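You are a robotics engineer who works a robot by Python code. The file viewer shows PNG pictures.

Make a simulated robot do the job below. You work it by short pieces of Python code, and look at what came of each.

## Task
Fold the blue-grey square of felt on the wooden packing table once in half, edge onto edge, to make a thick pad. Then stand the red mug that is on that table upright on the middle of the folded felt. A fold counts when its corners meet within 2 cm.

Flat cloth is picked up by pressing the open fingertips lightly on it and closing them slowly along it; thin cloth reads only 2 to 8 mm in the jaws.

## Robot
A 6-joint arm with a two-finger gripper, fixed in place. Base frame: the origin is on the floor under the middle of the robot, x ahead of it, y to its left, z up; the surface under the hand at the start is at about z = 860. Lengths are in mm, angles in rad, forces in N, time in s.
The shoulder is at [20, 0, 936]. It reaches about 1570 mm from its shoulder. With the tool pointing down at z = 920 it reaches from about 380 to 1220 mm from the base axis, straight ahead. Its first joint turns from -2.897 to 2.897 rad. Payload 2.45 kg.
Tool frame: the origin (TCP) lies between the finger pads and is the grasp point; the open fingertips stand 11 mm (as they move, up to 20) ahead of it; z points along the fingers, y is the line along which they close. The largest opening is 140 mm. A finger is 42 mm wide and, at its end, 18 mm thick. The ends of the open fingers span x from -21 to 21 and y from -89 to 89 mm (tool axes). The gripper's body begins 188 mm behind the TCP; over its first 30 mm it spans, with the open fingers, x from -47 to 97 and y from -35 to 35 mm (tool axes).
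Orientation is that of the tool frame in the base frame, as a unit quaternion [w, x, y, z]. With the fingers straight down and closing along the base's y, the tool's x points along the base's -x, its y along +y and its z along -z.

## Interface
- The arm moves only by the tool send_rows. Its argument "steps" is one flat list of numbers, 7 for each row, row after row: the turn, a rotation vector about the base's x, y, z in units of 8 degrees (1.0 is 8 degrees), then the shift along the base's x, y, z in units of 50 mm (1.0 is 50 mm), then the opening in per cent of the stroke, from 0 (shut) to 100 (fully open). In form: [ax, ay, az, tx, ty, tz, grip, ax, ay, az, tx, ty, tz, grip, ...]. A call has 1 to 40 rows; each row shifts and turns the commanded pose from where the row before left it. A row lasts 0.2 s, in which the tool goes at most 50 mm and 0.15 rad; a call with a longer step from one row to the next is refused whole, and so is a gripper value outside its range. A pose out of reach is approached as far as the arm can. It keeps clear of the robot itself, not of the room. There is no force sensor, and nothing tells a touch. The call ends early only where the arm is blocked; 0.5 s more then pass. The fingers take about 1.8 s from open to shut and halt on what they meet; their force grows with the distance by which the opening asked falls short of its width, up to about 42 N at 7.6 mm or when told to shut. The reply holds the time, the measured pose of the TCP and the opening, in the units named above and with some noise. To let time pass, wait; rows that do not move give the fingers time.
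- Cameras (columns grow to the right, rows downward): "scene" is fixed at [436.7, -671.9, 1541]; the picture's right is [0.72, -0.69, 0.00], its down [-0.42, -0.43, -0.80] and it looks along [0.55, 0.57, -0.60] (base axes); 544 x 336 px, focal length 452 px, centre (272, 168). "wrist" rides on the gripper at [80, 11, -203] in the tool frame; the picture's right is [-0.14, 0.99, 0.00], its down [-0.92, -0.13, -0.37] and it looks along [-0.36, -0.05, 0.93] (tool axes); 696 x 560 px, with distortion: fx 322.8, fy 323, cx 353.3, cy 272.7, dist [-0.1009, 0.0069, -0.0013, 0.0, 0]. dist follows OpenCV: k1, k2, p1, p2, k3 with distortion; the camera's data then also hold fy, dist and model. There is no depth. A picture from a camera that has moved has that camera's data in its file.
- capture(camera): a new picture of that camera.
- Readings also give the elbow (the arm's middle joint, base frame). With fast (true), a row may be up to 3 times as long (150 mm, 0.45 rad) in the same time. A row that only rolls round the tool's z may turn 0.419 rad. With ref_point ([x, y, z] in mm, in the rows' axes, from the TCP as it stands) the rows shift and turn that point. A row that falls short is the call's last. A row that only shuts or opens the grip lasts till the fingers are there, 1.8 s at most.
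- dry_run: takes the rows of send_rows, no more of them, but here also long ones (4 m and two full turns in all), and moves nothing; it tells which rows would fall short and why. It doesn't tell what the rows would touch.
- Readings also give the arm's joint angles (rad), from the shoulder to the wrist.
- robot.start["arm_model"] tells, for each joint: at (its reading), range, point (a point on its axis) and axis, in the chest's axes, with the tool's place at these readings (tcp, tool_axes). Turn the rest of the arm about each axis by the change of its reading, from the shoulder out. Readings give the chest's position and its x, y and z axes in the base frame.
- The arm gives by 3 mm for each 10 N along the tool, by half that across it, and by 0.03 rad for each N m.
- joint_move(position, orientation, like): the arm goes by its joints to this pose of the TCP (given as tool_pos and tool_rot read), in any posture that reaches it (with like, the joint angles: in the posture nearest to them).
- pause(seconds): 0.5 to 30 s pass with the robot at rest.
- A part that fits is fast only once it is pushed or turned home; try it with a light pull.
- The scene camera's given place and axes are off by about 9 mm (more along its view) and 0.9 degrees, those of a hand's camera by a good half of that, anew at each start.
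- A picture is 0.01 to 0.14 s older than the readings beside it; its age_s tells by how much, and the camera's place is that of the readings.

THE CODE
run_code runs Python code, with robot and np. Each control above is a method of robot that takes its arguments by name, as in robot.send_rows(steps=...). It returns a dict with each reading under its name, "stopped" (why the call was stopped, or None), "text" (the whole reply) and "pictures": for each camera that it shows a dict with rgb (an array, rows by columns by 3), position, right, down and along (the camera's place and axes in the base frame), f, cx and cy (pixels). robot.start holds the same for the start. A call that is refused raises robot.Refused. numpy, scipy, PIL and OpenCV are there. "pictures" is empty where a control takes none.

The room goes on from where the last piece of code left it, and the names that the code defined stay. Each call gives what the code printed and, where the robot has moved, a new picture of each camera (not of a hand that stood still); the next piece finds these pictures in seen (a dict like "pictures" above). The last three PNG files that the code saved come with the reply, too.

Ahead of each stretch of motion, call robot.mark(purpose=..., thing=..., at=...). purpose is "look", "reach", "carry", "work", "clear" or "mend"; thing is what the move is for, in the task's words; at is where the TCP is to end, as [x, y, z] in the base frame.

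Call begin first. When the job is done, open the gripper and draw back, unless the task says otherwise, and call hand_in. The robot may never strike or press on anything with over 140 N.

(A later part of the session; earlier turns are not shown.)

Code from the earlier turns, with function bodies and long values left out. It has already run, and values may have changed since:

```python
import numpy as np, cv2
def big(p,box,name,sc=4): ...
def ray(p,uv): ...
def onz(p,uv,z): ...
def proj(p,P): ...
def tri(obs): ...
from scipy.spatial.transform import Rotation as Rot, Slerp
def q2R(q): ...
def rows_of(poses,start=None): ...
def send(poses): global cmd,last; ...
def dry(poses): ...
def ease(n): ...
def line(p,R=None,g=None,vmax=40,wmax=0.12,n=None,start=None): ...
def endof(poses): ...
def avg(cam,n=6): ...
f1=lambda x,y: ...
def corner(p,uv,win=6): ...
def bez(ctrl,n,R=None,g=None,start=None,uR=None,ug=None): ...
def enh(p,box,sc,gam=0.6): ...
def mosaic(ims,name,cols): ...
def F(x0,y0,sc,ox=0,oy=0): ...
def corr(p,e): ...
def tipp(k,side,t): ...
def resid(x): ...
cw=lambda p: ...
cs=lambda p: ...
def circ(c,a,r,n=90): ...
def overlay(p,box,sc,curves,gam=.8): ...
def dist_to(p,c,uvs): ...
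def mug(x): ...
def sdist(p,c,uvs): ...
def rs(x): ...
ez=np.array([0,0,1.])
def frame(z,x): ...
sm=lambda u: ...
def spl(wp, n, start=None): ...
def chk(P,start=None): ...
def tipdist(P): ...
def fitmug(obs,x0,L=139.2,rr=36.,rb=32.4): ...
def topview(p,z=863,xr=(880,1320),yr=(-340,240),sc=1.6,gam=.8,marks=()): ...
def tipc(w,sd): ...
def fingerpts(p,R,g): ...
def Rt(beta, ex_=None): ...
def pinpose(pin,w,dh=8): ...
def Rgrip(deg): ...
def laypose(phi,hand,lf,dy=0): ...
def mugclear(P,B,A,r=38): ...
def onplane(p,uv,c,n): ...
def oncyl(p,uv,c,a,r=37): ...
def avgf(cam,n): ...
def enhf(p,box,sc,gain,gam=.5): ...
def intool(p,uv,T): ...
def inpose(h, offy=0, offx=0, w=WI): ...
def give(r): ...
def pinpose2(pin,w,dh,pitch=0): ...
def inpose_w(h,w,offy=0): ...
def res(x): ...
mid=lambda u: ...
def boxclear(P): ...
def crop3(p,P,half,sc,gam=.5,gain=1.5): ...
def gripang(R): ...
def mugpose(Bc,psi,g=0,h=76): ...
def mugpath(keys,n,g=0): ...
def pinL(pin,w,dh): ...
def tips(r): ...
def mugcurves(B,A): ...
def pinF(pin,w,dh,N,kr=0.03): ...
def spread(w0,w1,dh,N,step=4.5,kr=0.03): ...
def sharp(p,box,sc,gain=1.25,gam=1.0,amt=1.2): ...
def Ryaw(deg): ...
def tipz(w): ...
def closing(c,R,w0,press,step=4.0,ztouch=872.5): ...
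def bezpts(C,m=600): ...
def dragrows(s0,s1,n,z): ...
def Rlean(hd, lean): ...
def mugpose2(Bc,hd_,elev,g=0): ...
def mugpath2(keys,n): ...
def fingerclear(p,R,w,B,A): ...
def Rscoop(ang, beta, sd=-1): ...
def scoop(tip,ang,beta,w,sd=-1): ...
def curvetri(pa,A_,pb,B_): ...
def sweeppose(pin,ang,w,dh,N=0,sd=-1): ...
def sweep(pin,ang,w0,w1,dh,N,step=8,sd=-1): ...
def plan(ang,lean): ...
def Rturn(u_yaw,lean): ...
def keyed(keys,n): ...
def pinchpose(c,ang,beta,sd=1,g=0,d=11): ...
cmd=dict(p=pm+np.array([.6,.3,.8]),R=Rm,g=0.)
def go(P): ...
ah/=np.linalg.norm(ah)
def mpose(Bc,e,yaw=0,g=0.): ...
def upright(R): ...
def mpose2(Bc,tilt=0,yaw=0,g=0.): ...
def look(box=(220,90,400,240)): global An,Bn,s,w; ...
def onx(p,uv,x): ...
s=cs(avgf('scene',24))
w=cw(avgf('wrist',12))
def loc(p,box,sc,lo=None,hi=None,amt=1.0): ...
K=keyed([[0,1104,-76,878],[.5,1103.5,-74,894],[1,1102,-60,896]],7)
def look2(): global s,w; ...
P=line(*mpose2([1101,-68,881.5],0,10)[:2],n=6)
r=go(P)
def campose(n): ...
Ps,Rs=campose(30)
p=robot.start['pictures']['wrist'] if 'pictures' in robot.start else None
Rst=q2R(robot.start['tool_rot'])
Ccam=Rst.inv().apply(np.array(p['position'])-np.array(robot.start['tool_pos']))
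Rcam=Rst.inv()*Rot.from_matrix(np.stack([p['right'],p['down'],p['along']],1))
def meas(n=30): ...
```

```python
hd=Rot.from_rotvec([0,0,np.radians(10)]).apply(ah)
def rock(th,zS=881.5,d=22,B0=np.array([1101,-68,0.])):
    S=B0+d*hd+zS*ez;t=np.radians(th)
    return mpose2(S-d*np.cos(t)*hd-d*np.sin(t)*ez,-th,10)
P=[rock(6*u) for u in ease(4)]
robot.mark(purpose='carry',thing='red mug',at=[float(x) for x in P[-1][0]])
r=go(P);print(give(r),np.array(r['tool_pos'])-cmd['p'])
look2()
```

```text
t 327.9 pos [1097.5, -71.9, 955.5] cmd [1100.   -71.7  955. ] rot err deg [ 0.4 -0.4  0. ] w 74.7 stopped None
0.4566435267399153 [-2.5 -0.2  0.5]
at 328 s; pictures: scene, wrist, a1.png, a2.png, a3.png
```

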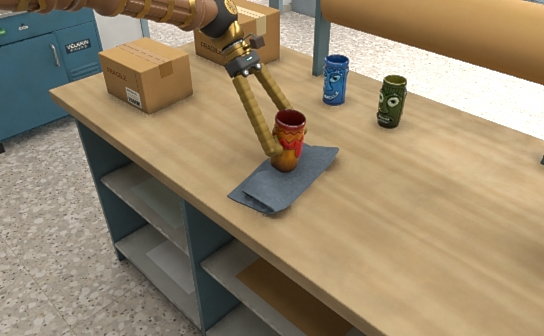

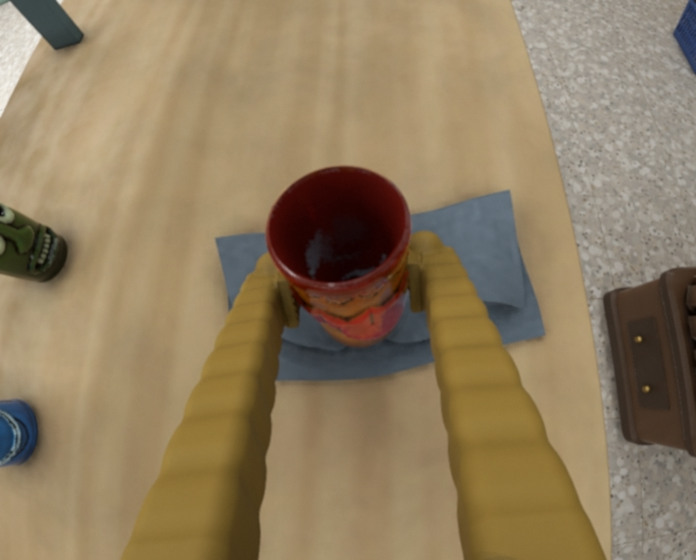

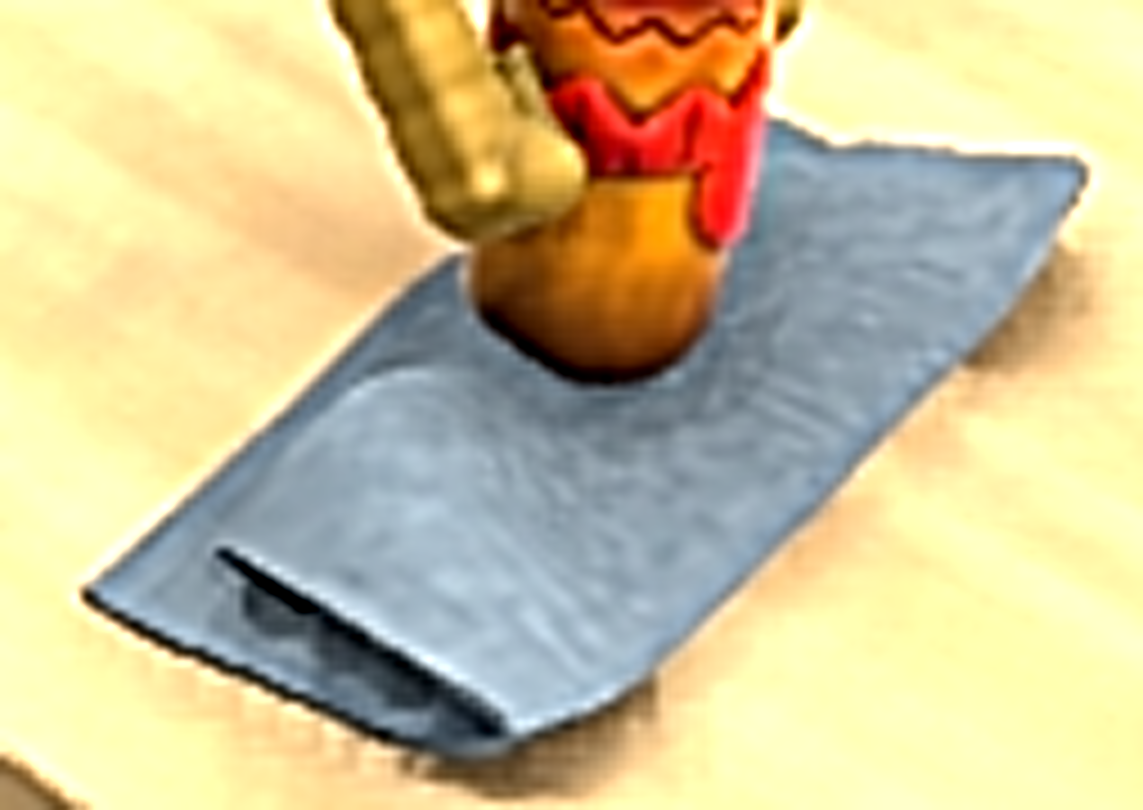

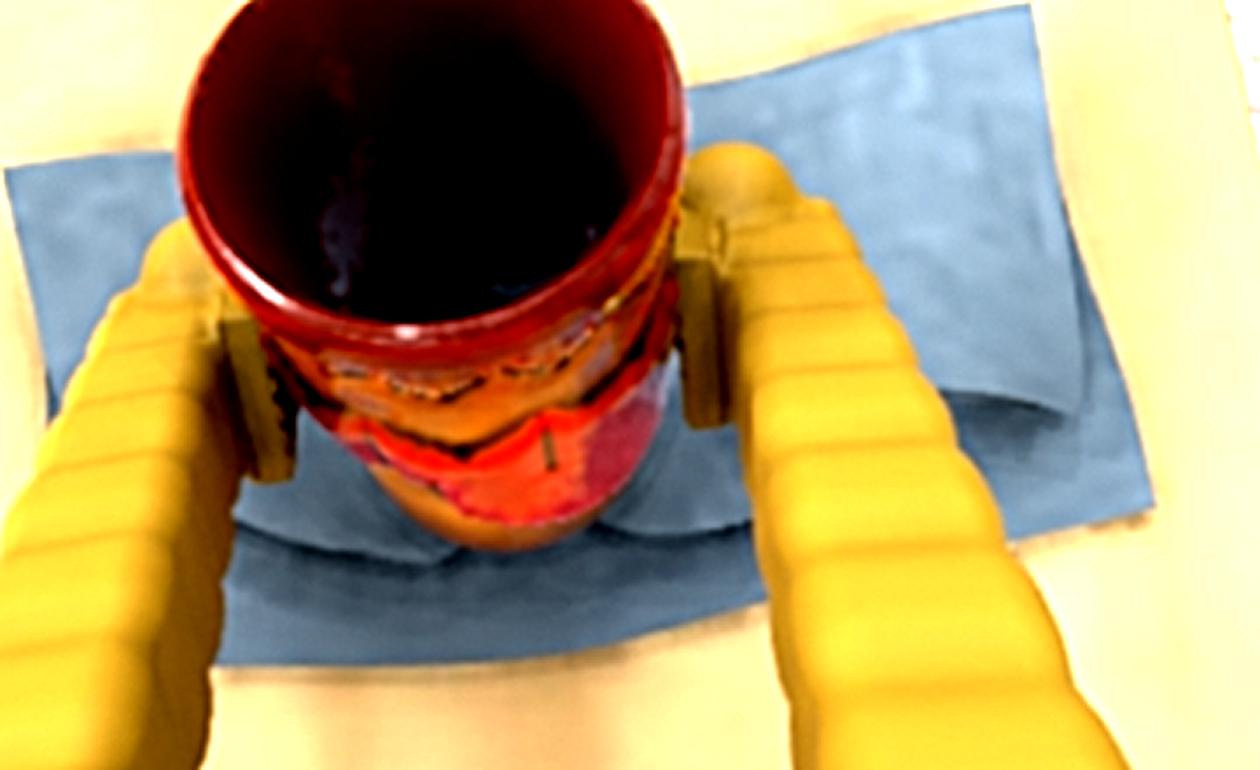

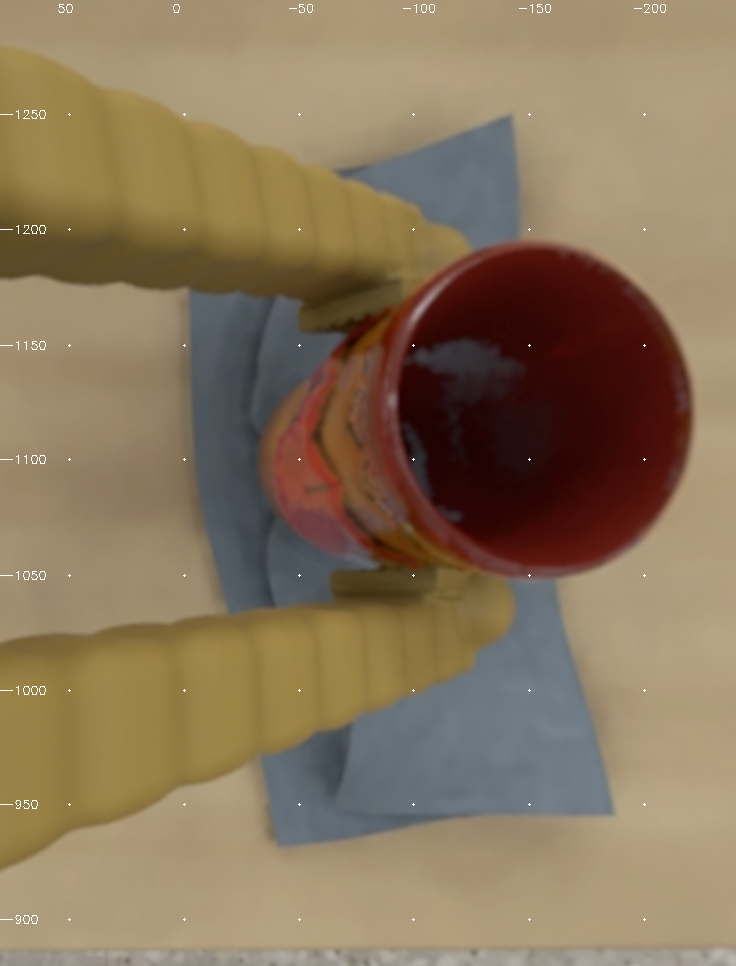

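```python
P=[rock(6+5*u) for u in ease(4)]
r=go(P);print(give(r),np.array(r['tool_pos'])-cmd['p'])
look2()
```

```text
t 329.1 pos [1100.4, -78.1, 955.4] cmd [1100.8  -78.   952.5] rot err deg [ 0.3 -0.5 -0.3] w 74.7 stopped None
2.3970872490794983 [-0.4 -0.1  2.9]
at 329 s; pictures: scene, wrist, a1.png, a2.png, a3.png
```

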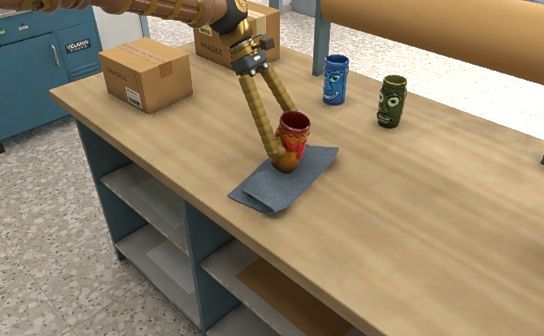

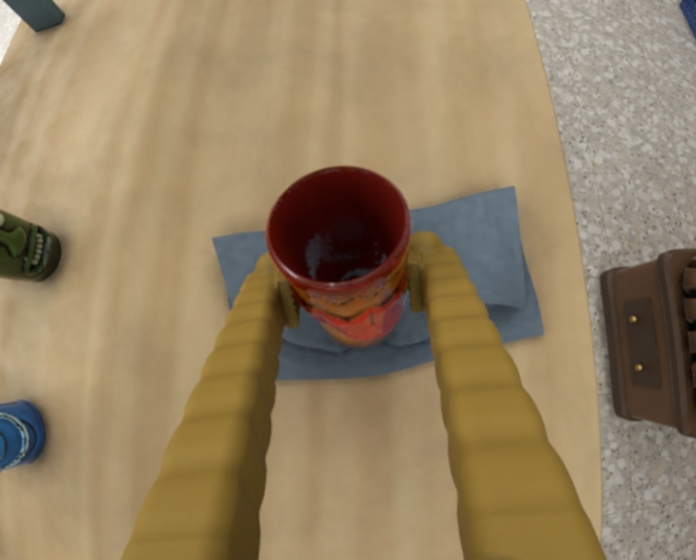

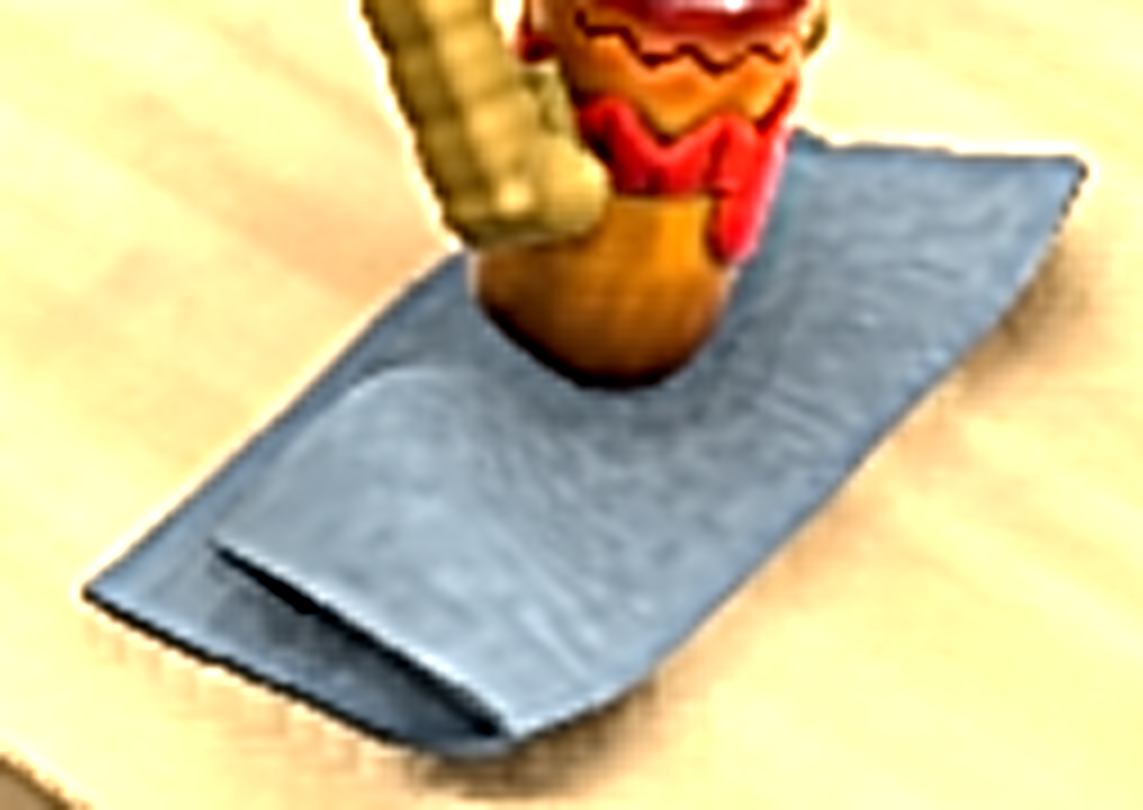

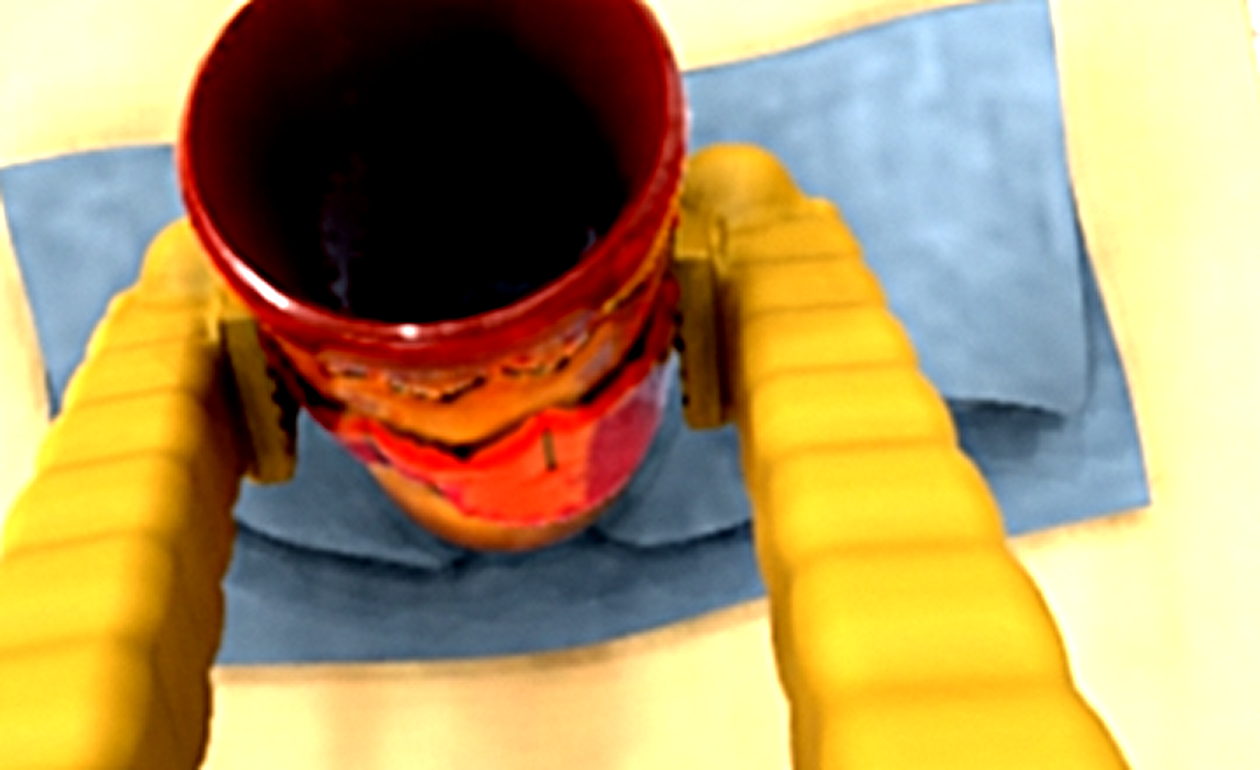

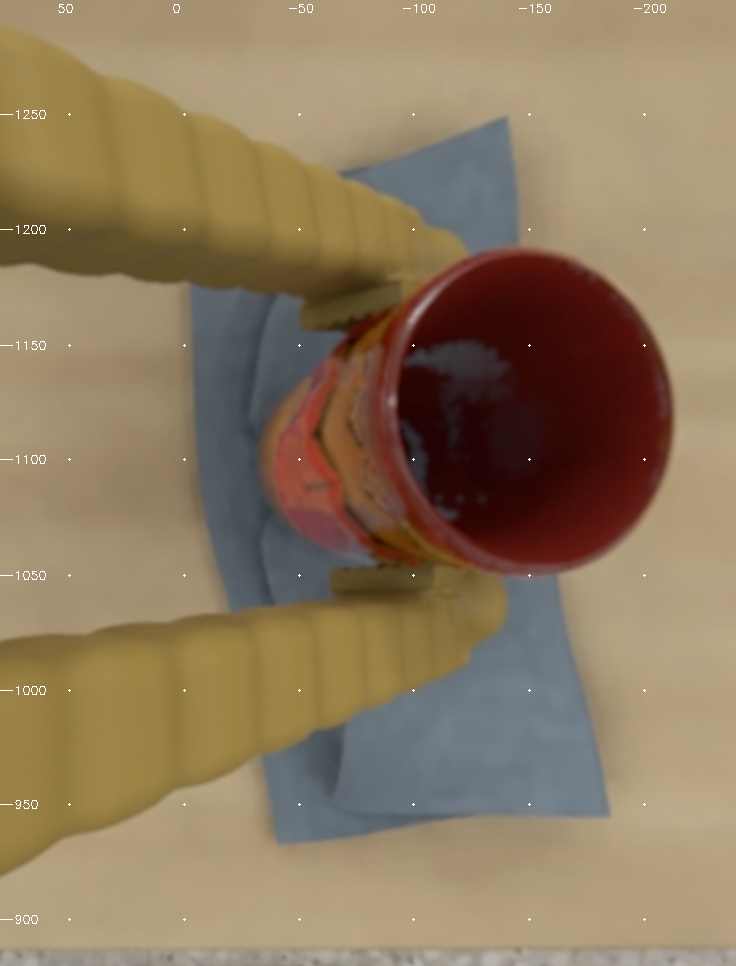

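```python
P=[rock(11-2*u,881.5+1.2*u) for u in ease(2)]
P.append((P[-1][0],P[-1][1],83/1.4))
robot.mark(purpose='clear',thing='red mug',at=[float(x) for x in P[-1][0]])
r=go(P);print(give(r),np.array(r['tool_pos'])-cmd['p'])
s=cs(avgf('scene',16));w=cw(avgf('wrist',10))
sharp(s,(255,95,335,190),9,1.4).save('a1.png')
sharp(w,(240,135,460,385),4,1.8).save('a2.png')
```

```text
t 330.3 pos [1098.8, -76.7, 954.2] cmd [1100.5  -75.5  954.8] rot err deg [0.3 0.3 0.1] w 82.8 stopped None
-1.033796311751376 [-1.7 -1.2 -0.6]
at 331 s; pictures: scene, wrist, a1.png, a2.png
```

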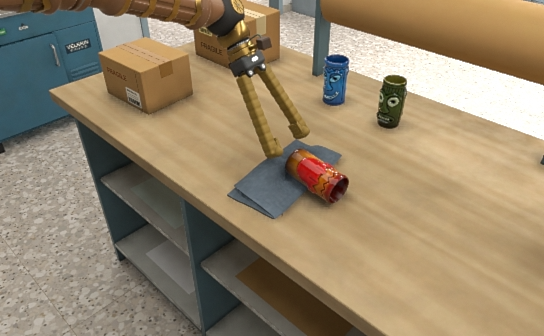

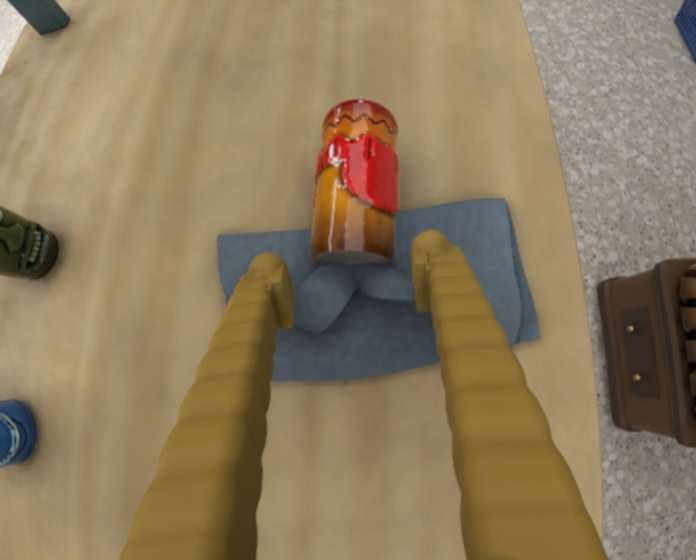

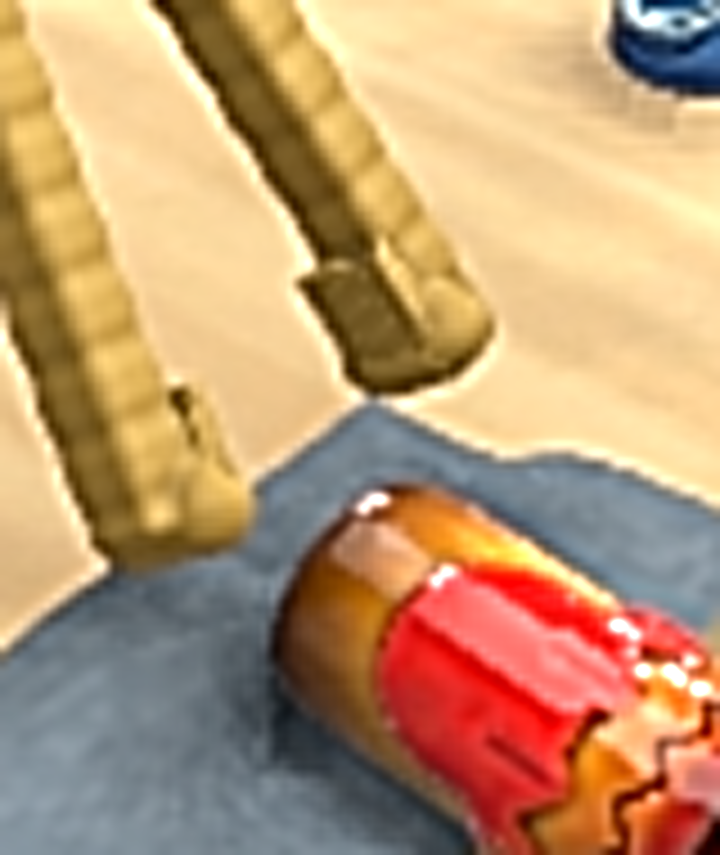

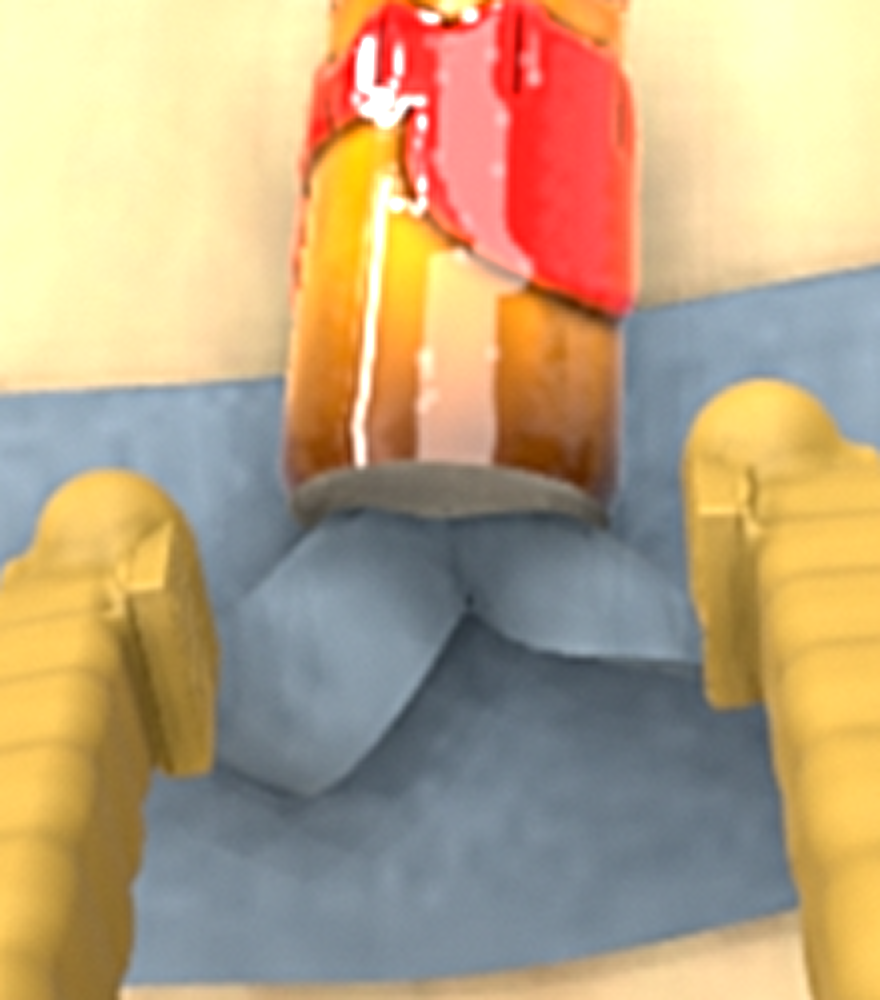

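```python
s=cs(avgf('scene',24));w=cw(avgf('wrist',16))
loc(w,(280,235,430,350),8).save('a1.png')
loc(s,(222,130,360,225),8).save('a2.png')
topview(w,872,xr=(880,1300),yr=(-280,40),sc=2.6).save('a3.png')
```

```text
at 331 s; pictures: a1.png, a2.png, a3.png
```

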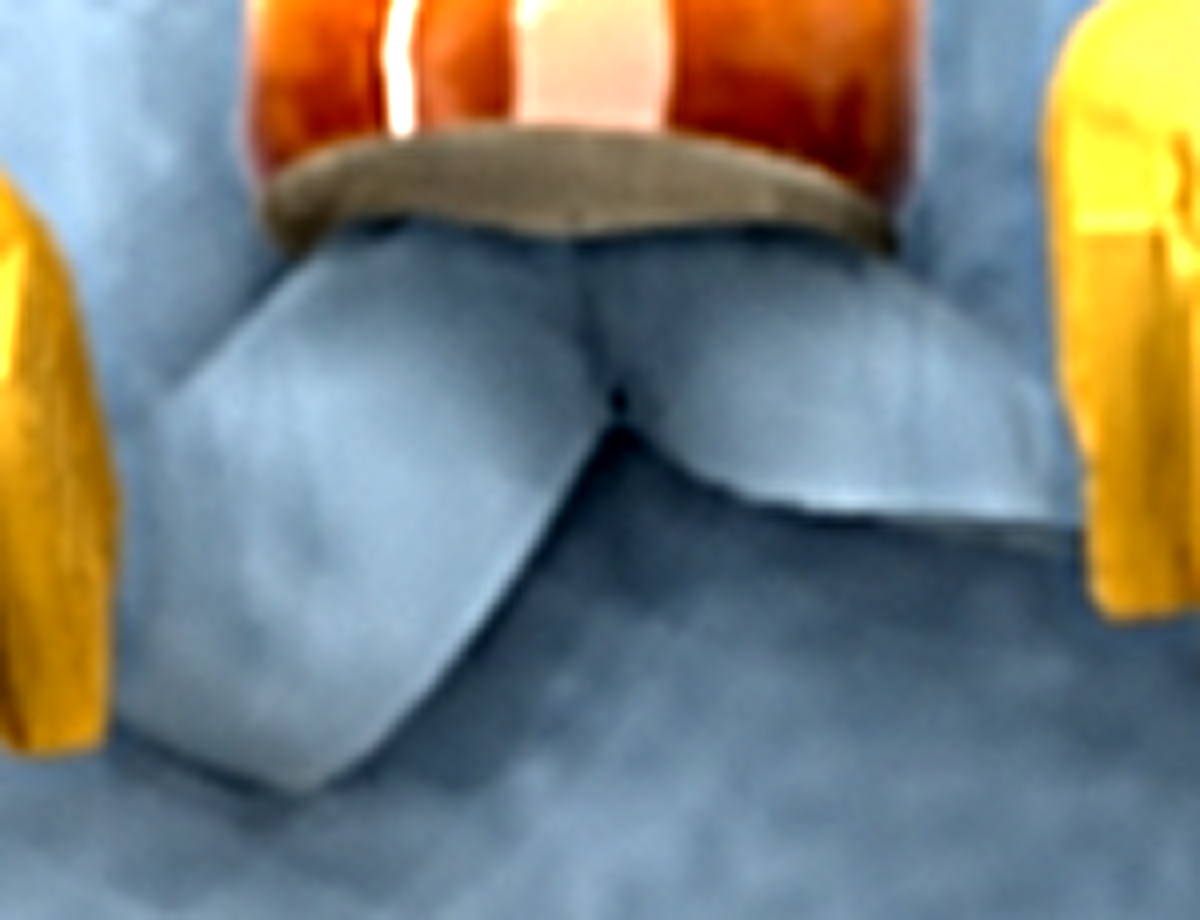

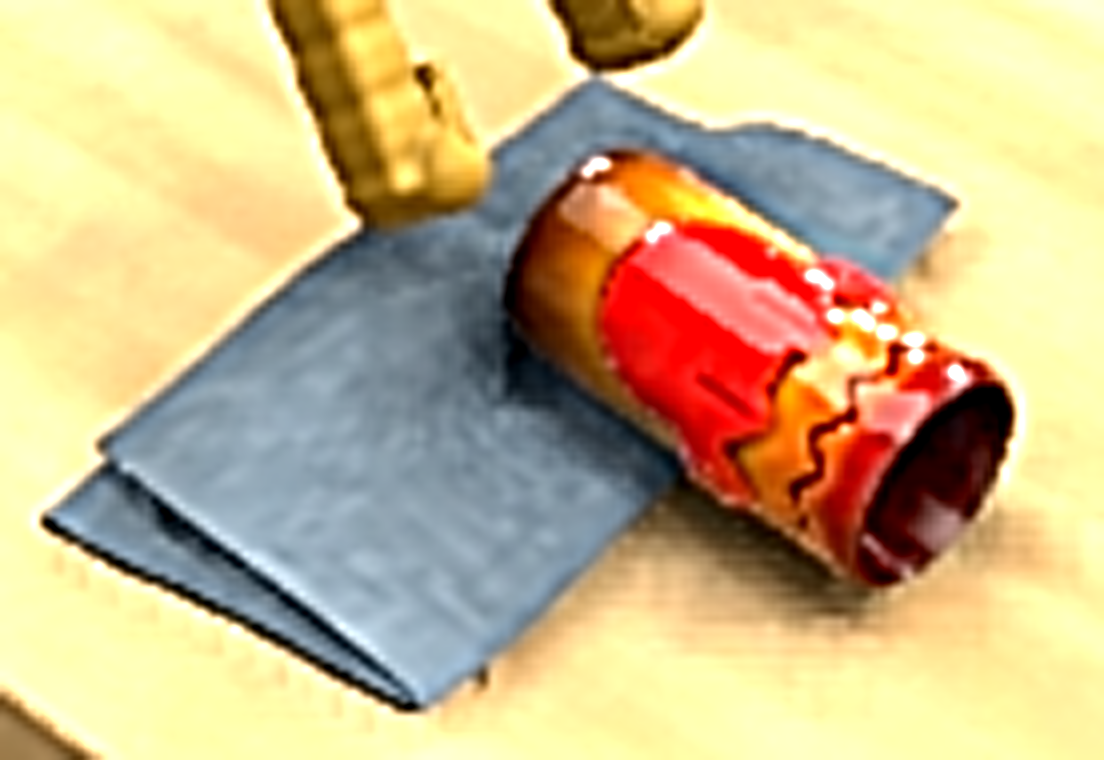

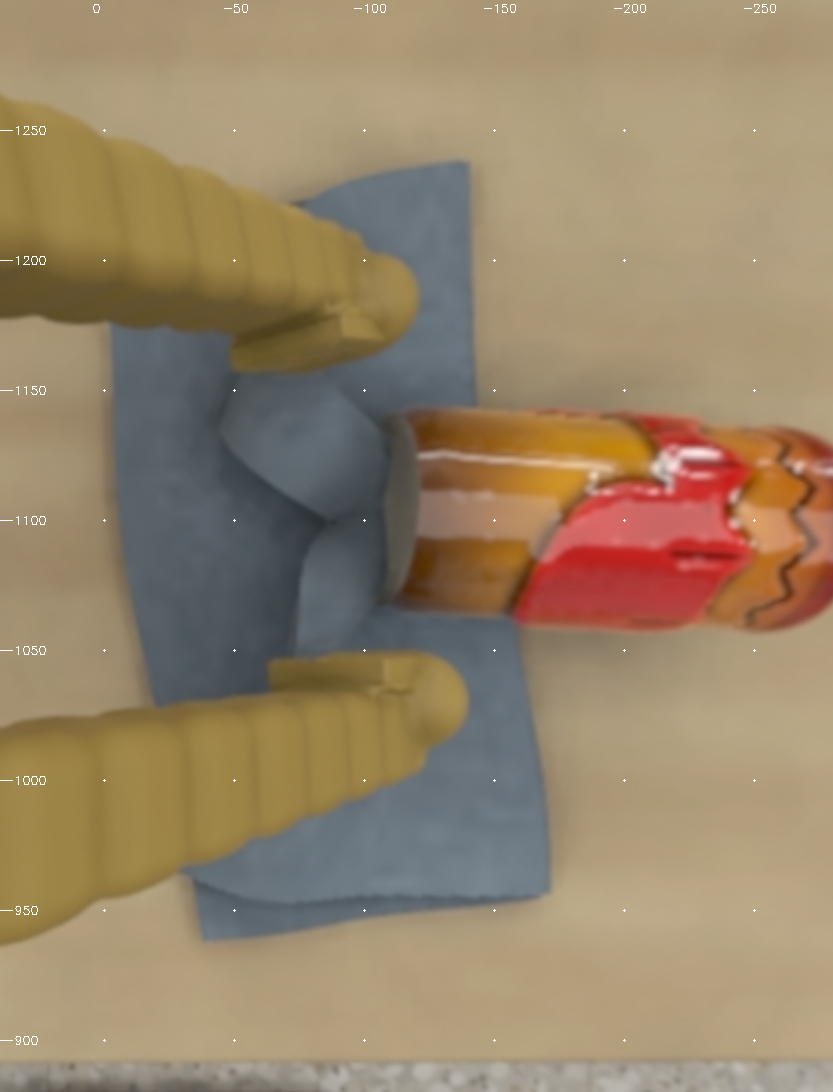

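```python
w_a,s_a=w,s
Rv=Rot.from_rotvec([0,0,np.radians(10)])*Rgrip(8)
P=line([1104,-22,990],Rv,78,n=9);chk(P)
robot.mark(purpose='look',thing='pleat and far corner of the felt',at=[1104,-22,990])
r=go(P)
s=cs(avgf('scene',24));w=cw(avgf('wrist',16))
loc(w,(190,60,560,300),3.6).save('a1.png')
loc(s,(222,130,360,225),8).save('a2.png')
topview(w,872,xr=(880,1300),yr=(-280,40),sc=2.6).save('a3.png')
```

```text
rows 9 max mm 11.1 max rad 0.082
t 333.6 pos [1103.0, -24.0, 991.0] cmd [1104.  -22.  990.] rot err deg [0.5 0.  0.2] w 112.1 stopped None
at 334 s; pictures: scene, wrist, a1.png, a2.png, a3.png
```

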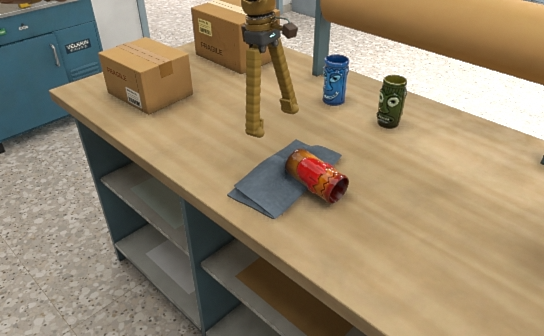

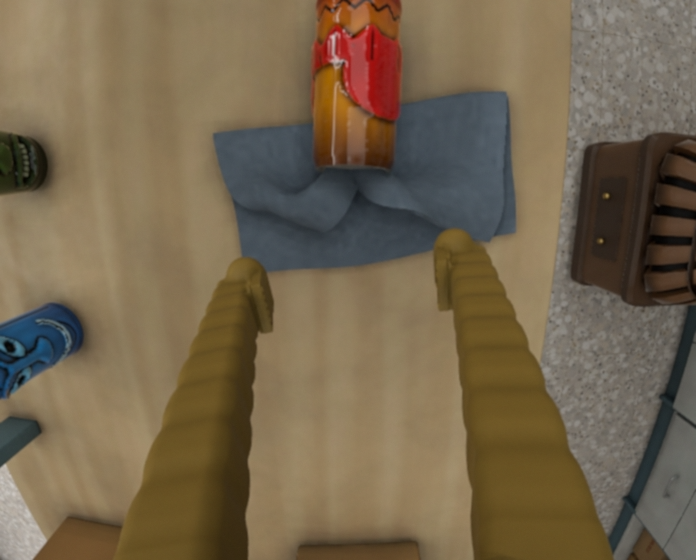

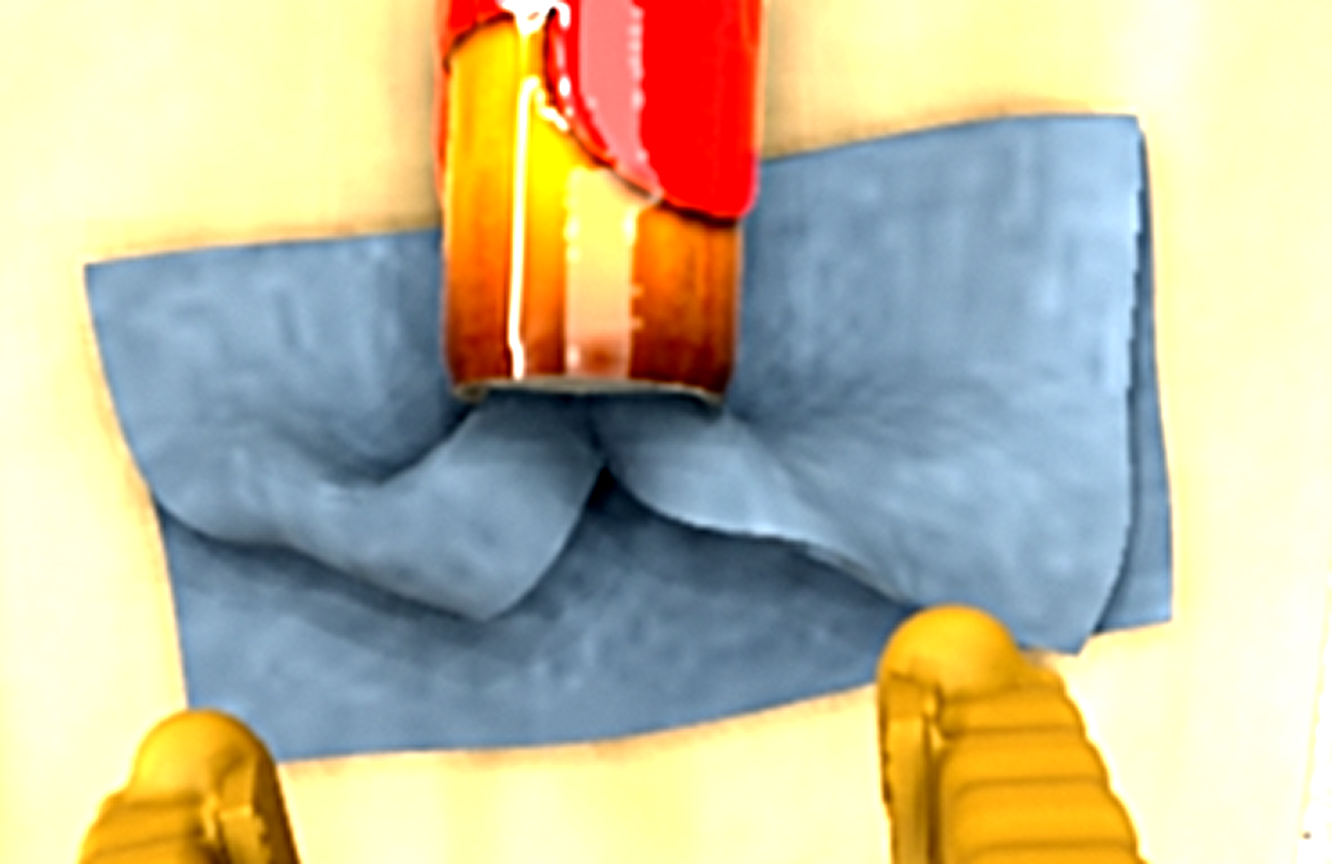

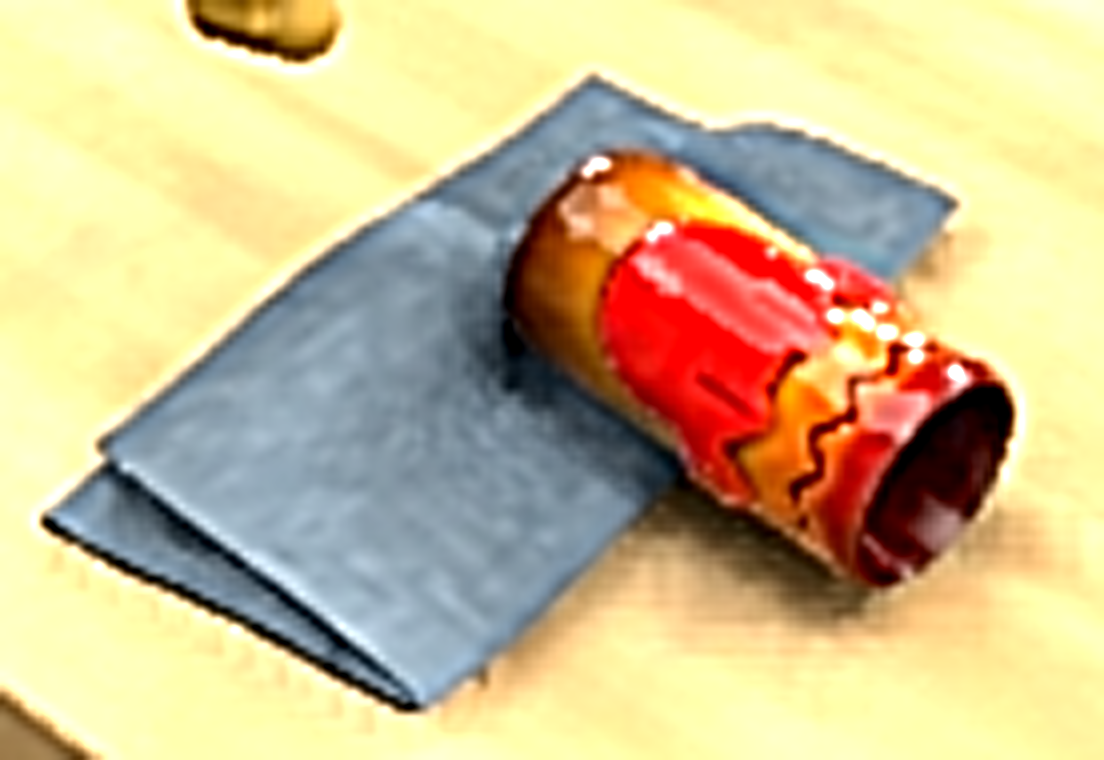

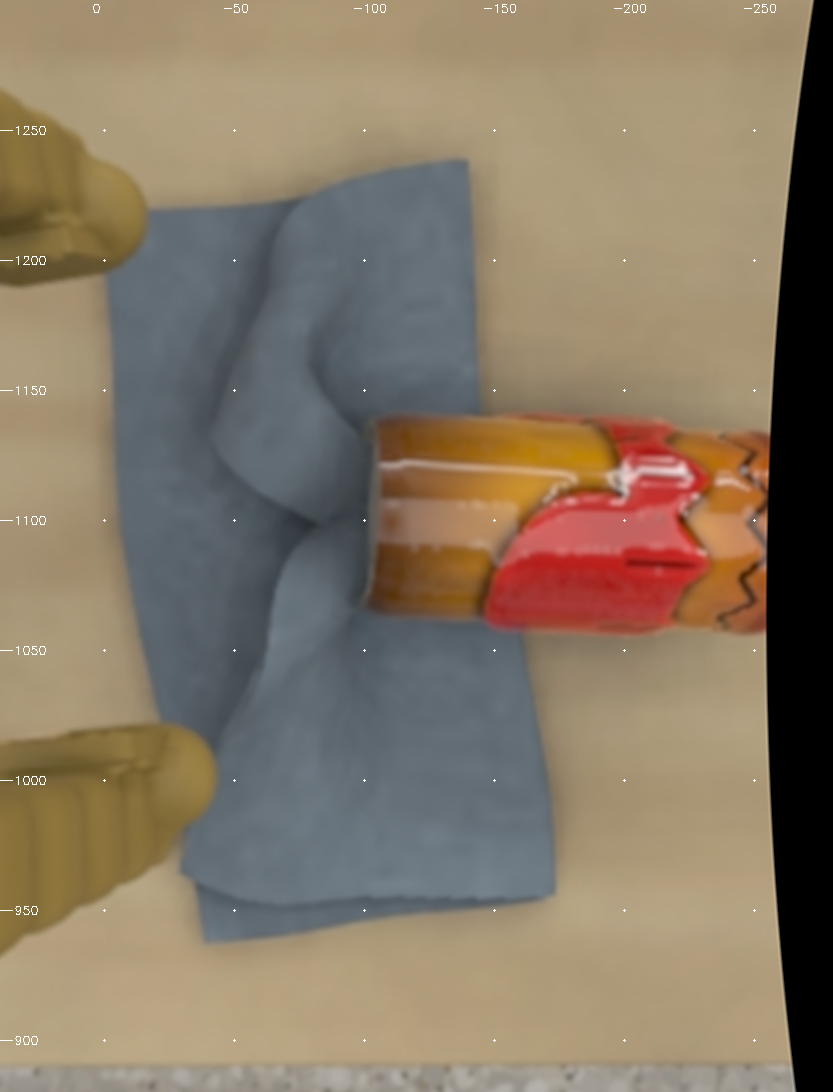

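```python
fw=F(190,60,3.6);fa=F(280,235,8);fs=F(222,130,8)
print('kink',tri([(w,fw(485,618)),(w_a,fa(305,792))]))
print('notch',tri([(w,fw(607,467)),(w_a,fa(620,420))]))
print('NL',tri([(w,fw(1078,652)),(s,fs(98,445))]))
print('NR',tri([(w,fw(1172,620)),(s,fs(42,520))]))
print('near fold',tri([(w,fw(1137,116)),(s,fs(418,708))]))
print('far fold',tri([(w,fw(85,266)),(s,fs(958,204))]))
print('FR',onz(s,fs(594,74),866))
print('far edge');curvetri(w,[fw(*q) for q in [(100,340),(120,420),(140,470),(155,500)]],s,[fs(*q) for q in [(958,204),(900,172),(830,138),(770,122),(715,130)]])
print('near left edge');curvetri(w,[fw(*q) for q in [(650,505),(720,530),(800,543),(900,590)]],s,[fs(*q) for q in [(500,235),(470,215),(435,203),(400,215),(330,262),(250,320),(160,395)]])
for z in (875,885,895): print(z,[onz(w,fw(*q),z).round(0)[:2].tolist() for q in [(155,500),(210,535),(290,548),(380,588),(485,618),(380,480),(300,470),(430,450)]])
loc(w,(205,120,375,260),7.5,amt=.7).save('a1.png')
```

```text
kink (array([1130.6,  -43.4,  891.2]), [np.float64(0.3327269778188226), np.float64(0.3327269778192711)])
notch (array([1097.8,  -81.6,  894.4]), [np.float64(0.10842552994697122), np.float64(0.10842552994714522)])
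NL (array([964.9, -30.9, 871. ]), [np.float64(1.2043910603464314), np.float64(1.204391060346409)])
NR (array([935.1, -39.3, 865.1]), [np.float64(1.3134217515394349), np.float64(1.313421751539436)])
near fold (array([ 954. , -175.1,  866. ]), [np.float64(0.31613389494854366), np.float64(0.31613389494841276)])
far fold (array([1239. , -139.8,  872. ]), [np.float64(0.8420825072347413), np.float64(0.8420825072346579)])
FR [1222.1    1.6  866. ]
far edge
[1232.3 -118.6  879.6] 0.1 1.1
[1226.8  -97.3  883.8] 0.1 2.0
[1222.3  -84.1  884.1] 0.1 2.7
[1218.9  -76.1  883.9] 0.1 3.1
near left edge
[1087.5  -72.4  909.1] 0.1 0.6
[1071.6  -66.5  921.2] 0.1 2.1
[1052.9  -63.5  920.6] 0.2 3.3
[1024.6  -50.7  903.9] 0.0 4.6
875 [[1222.0, -76.0], [1208.0, -66.0], [1185.0, -62.0], [1161.0, -51.0], [1132.0, -42.0], [1159.0, -80.0], [1181.0, -83.0], [1145.0, -87.0]]
885 [[1219.0, -76.0], [1204.0, -66.0], [1183.0, -62.0], [1159.0, -51.0], [1131.0, -43.0], [1157.0, -80.0], [1179.0, -83.0], [1144.0, -87.0]]
895 [[1215.0, -76.0], [1201.0, -67.0], [1180.0, -63.0], [1157.0, -52.0], [1130.0, -44.0], [1155.0, -80.0], [1176.0, -83.0], [1142.0, -87.0]]
at 334 s; pictures: a1.png
```

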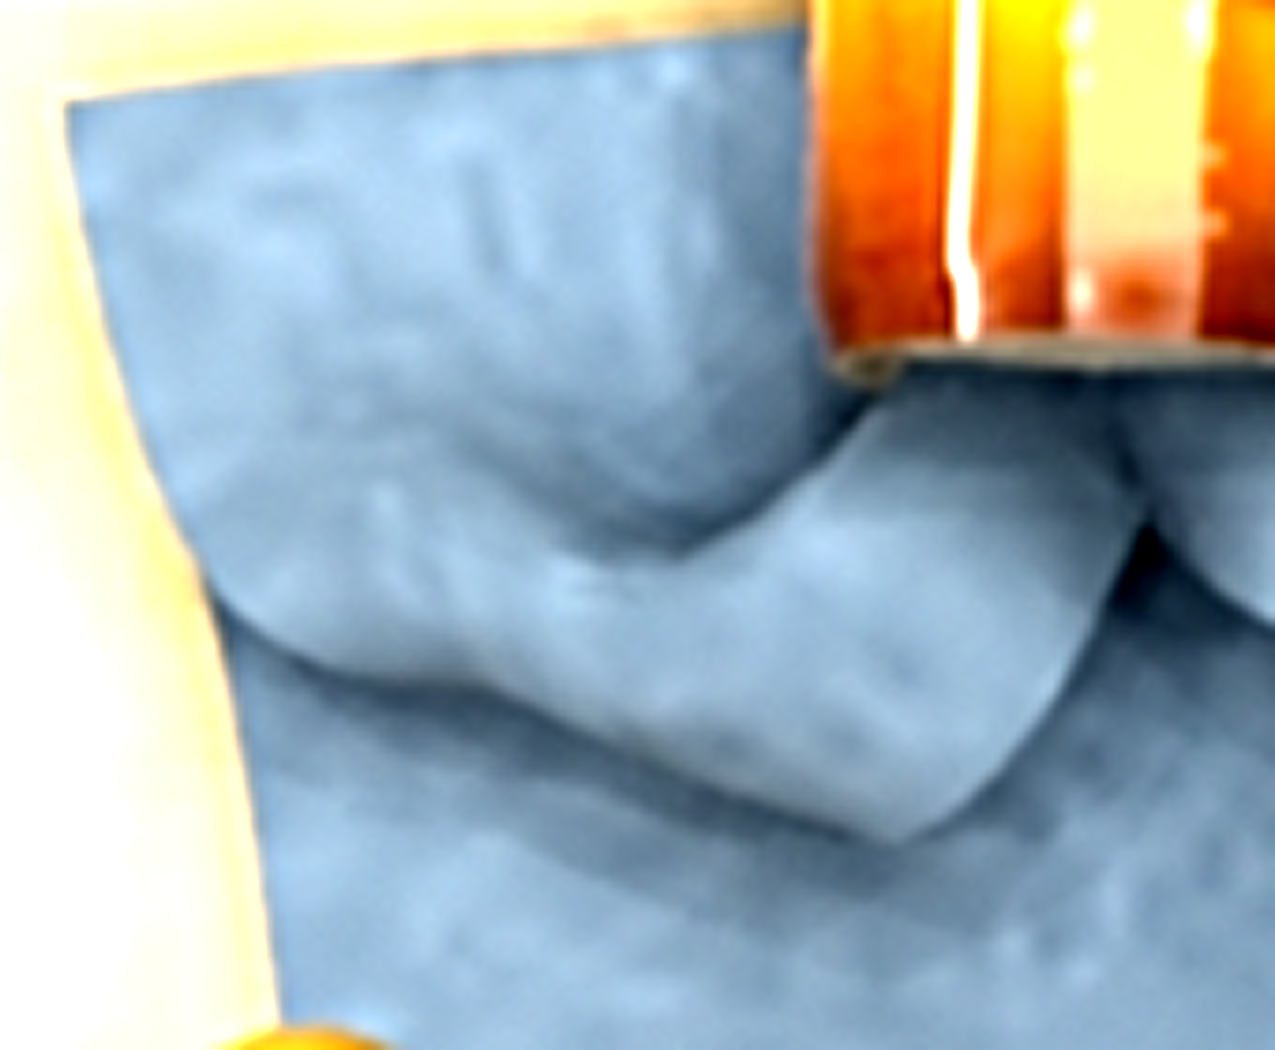

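```python
# fingers across the roll, camera on the far side; the front finger (sd=-1) a little lower
Rp=Rscoop(-110,5,-1);print(Rp.as_matrix().round(2))
cP=np.array([1186,-75,879.]);wP=50
def midpose(c,R,w): return (np.array(c,float)-R.apply([0,0,tipz(w)]),R,w/1.4)
pp=midpose(cP+[0,0,42],Rp,wP)
P=spl([(.6,np.array([1165,-55,975]),Slerp([0,1],Rot.concatenate([cmd['R'],Rp]))(.72),48),(1,*pp)],14);chk(P)
print(mugclear(P,np.array([1103,-103,905.]),np.array([0,-1,0.])).round(0))
robot.mark(purpose='mend',thing='far corner of the felt, rolled under',at=[float(x) for x in midpose(cP,Rp,wP)[0]])
r=go(P);print(tips(r),r['joint angles'])
s=cs(avgf('scene',16));w=cw(avgf('wrist',12))
loc(w,(200,110,520,400),3.6).save('a1.png')
sharp(s,(240,100,380,215),7).save('a2.png')
```

```text
[[ 0.9 -0.3 -0. ]
 [-0.3 -0.9 -0.1]
 [ 0.   0.1 -1. ]]
rows 14 max mm 12.5 max rad 0.127
[75. 67. 56. 44. 34. 28. 27. 26. 23. 19. 15. 14. 14. 15.]
t 337.4 pos [1185.4, -76.9, 929.7] cmd [1186.3  -74.1  931.5] rot err deg [0.1 0.1 0. ] w 49.7 stopped None
(array([1173.2, -110.4,  922.2]), array([1196.9,  -45.1,  916.2])) [0.042, 1.028, 0.0, 0.642, -0.082, 1.499, -2.829]
at 337 s; pictures: scene, wrist, a1.png, a2.png
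```

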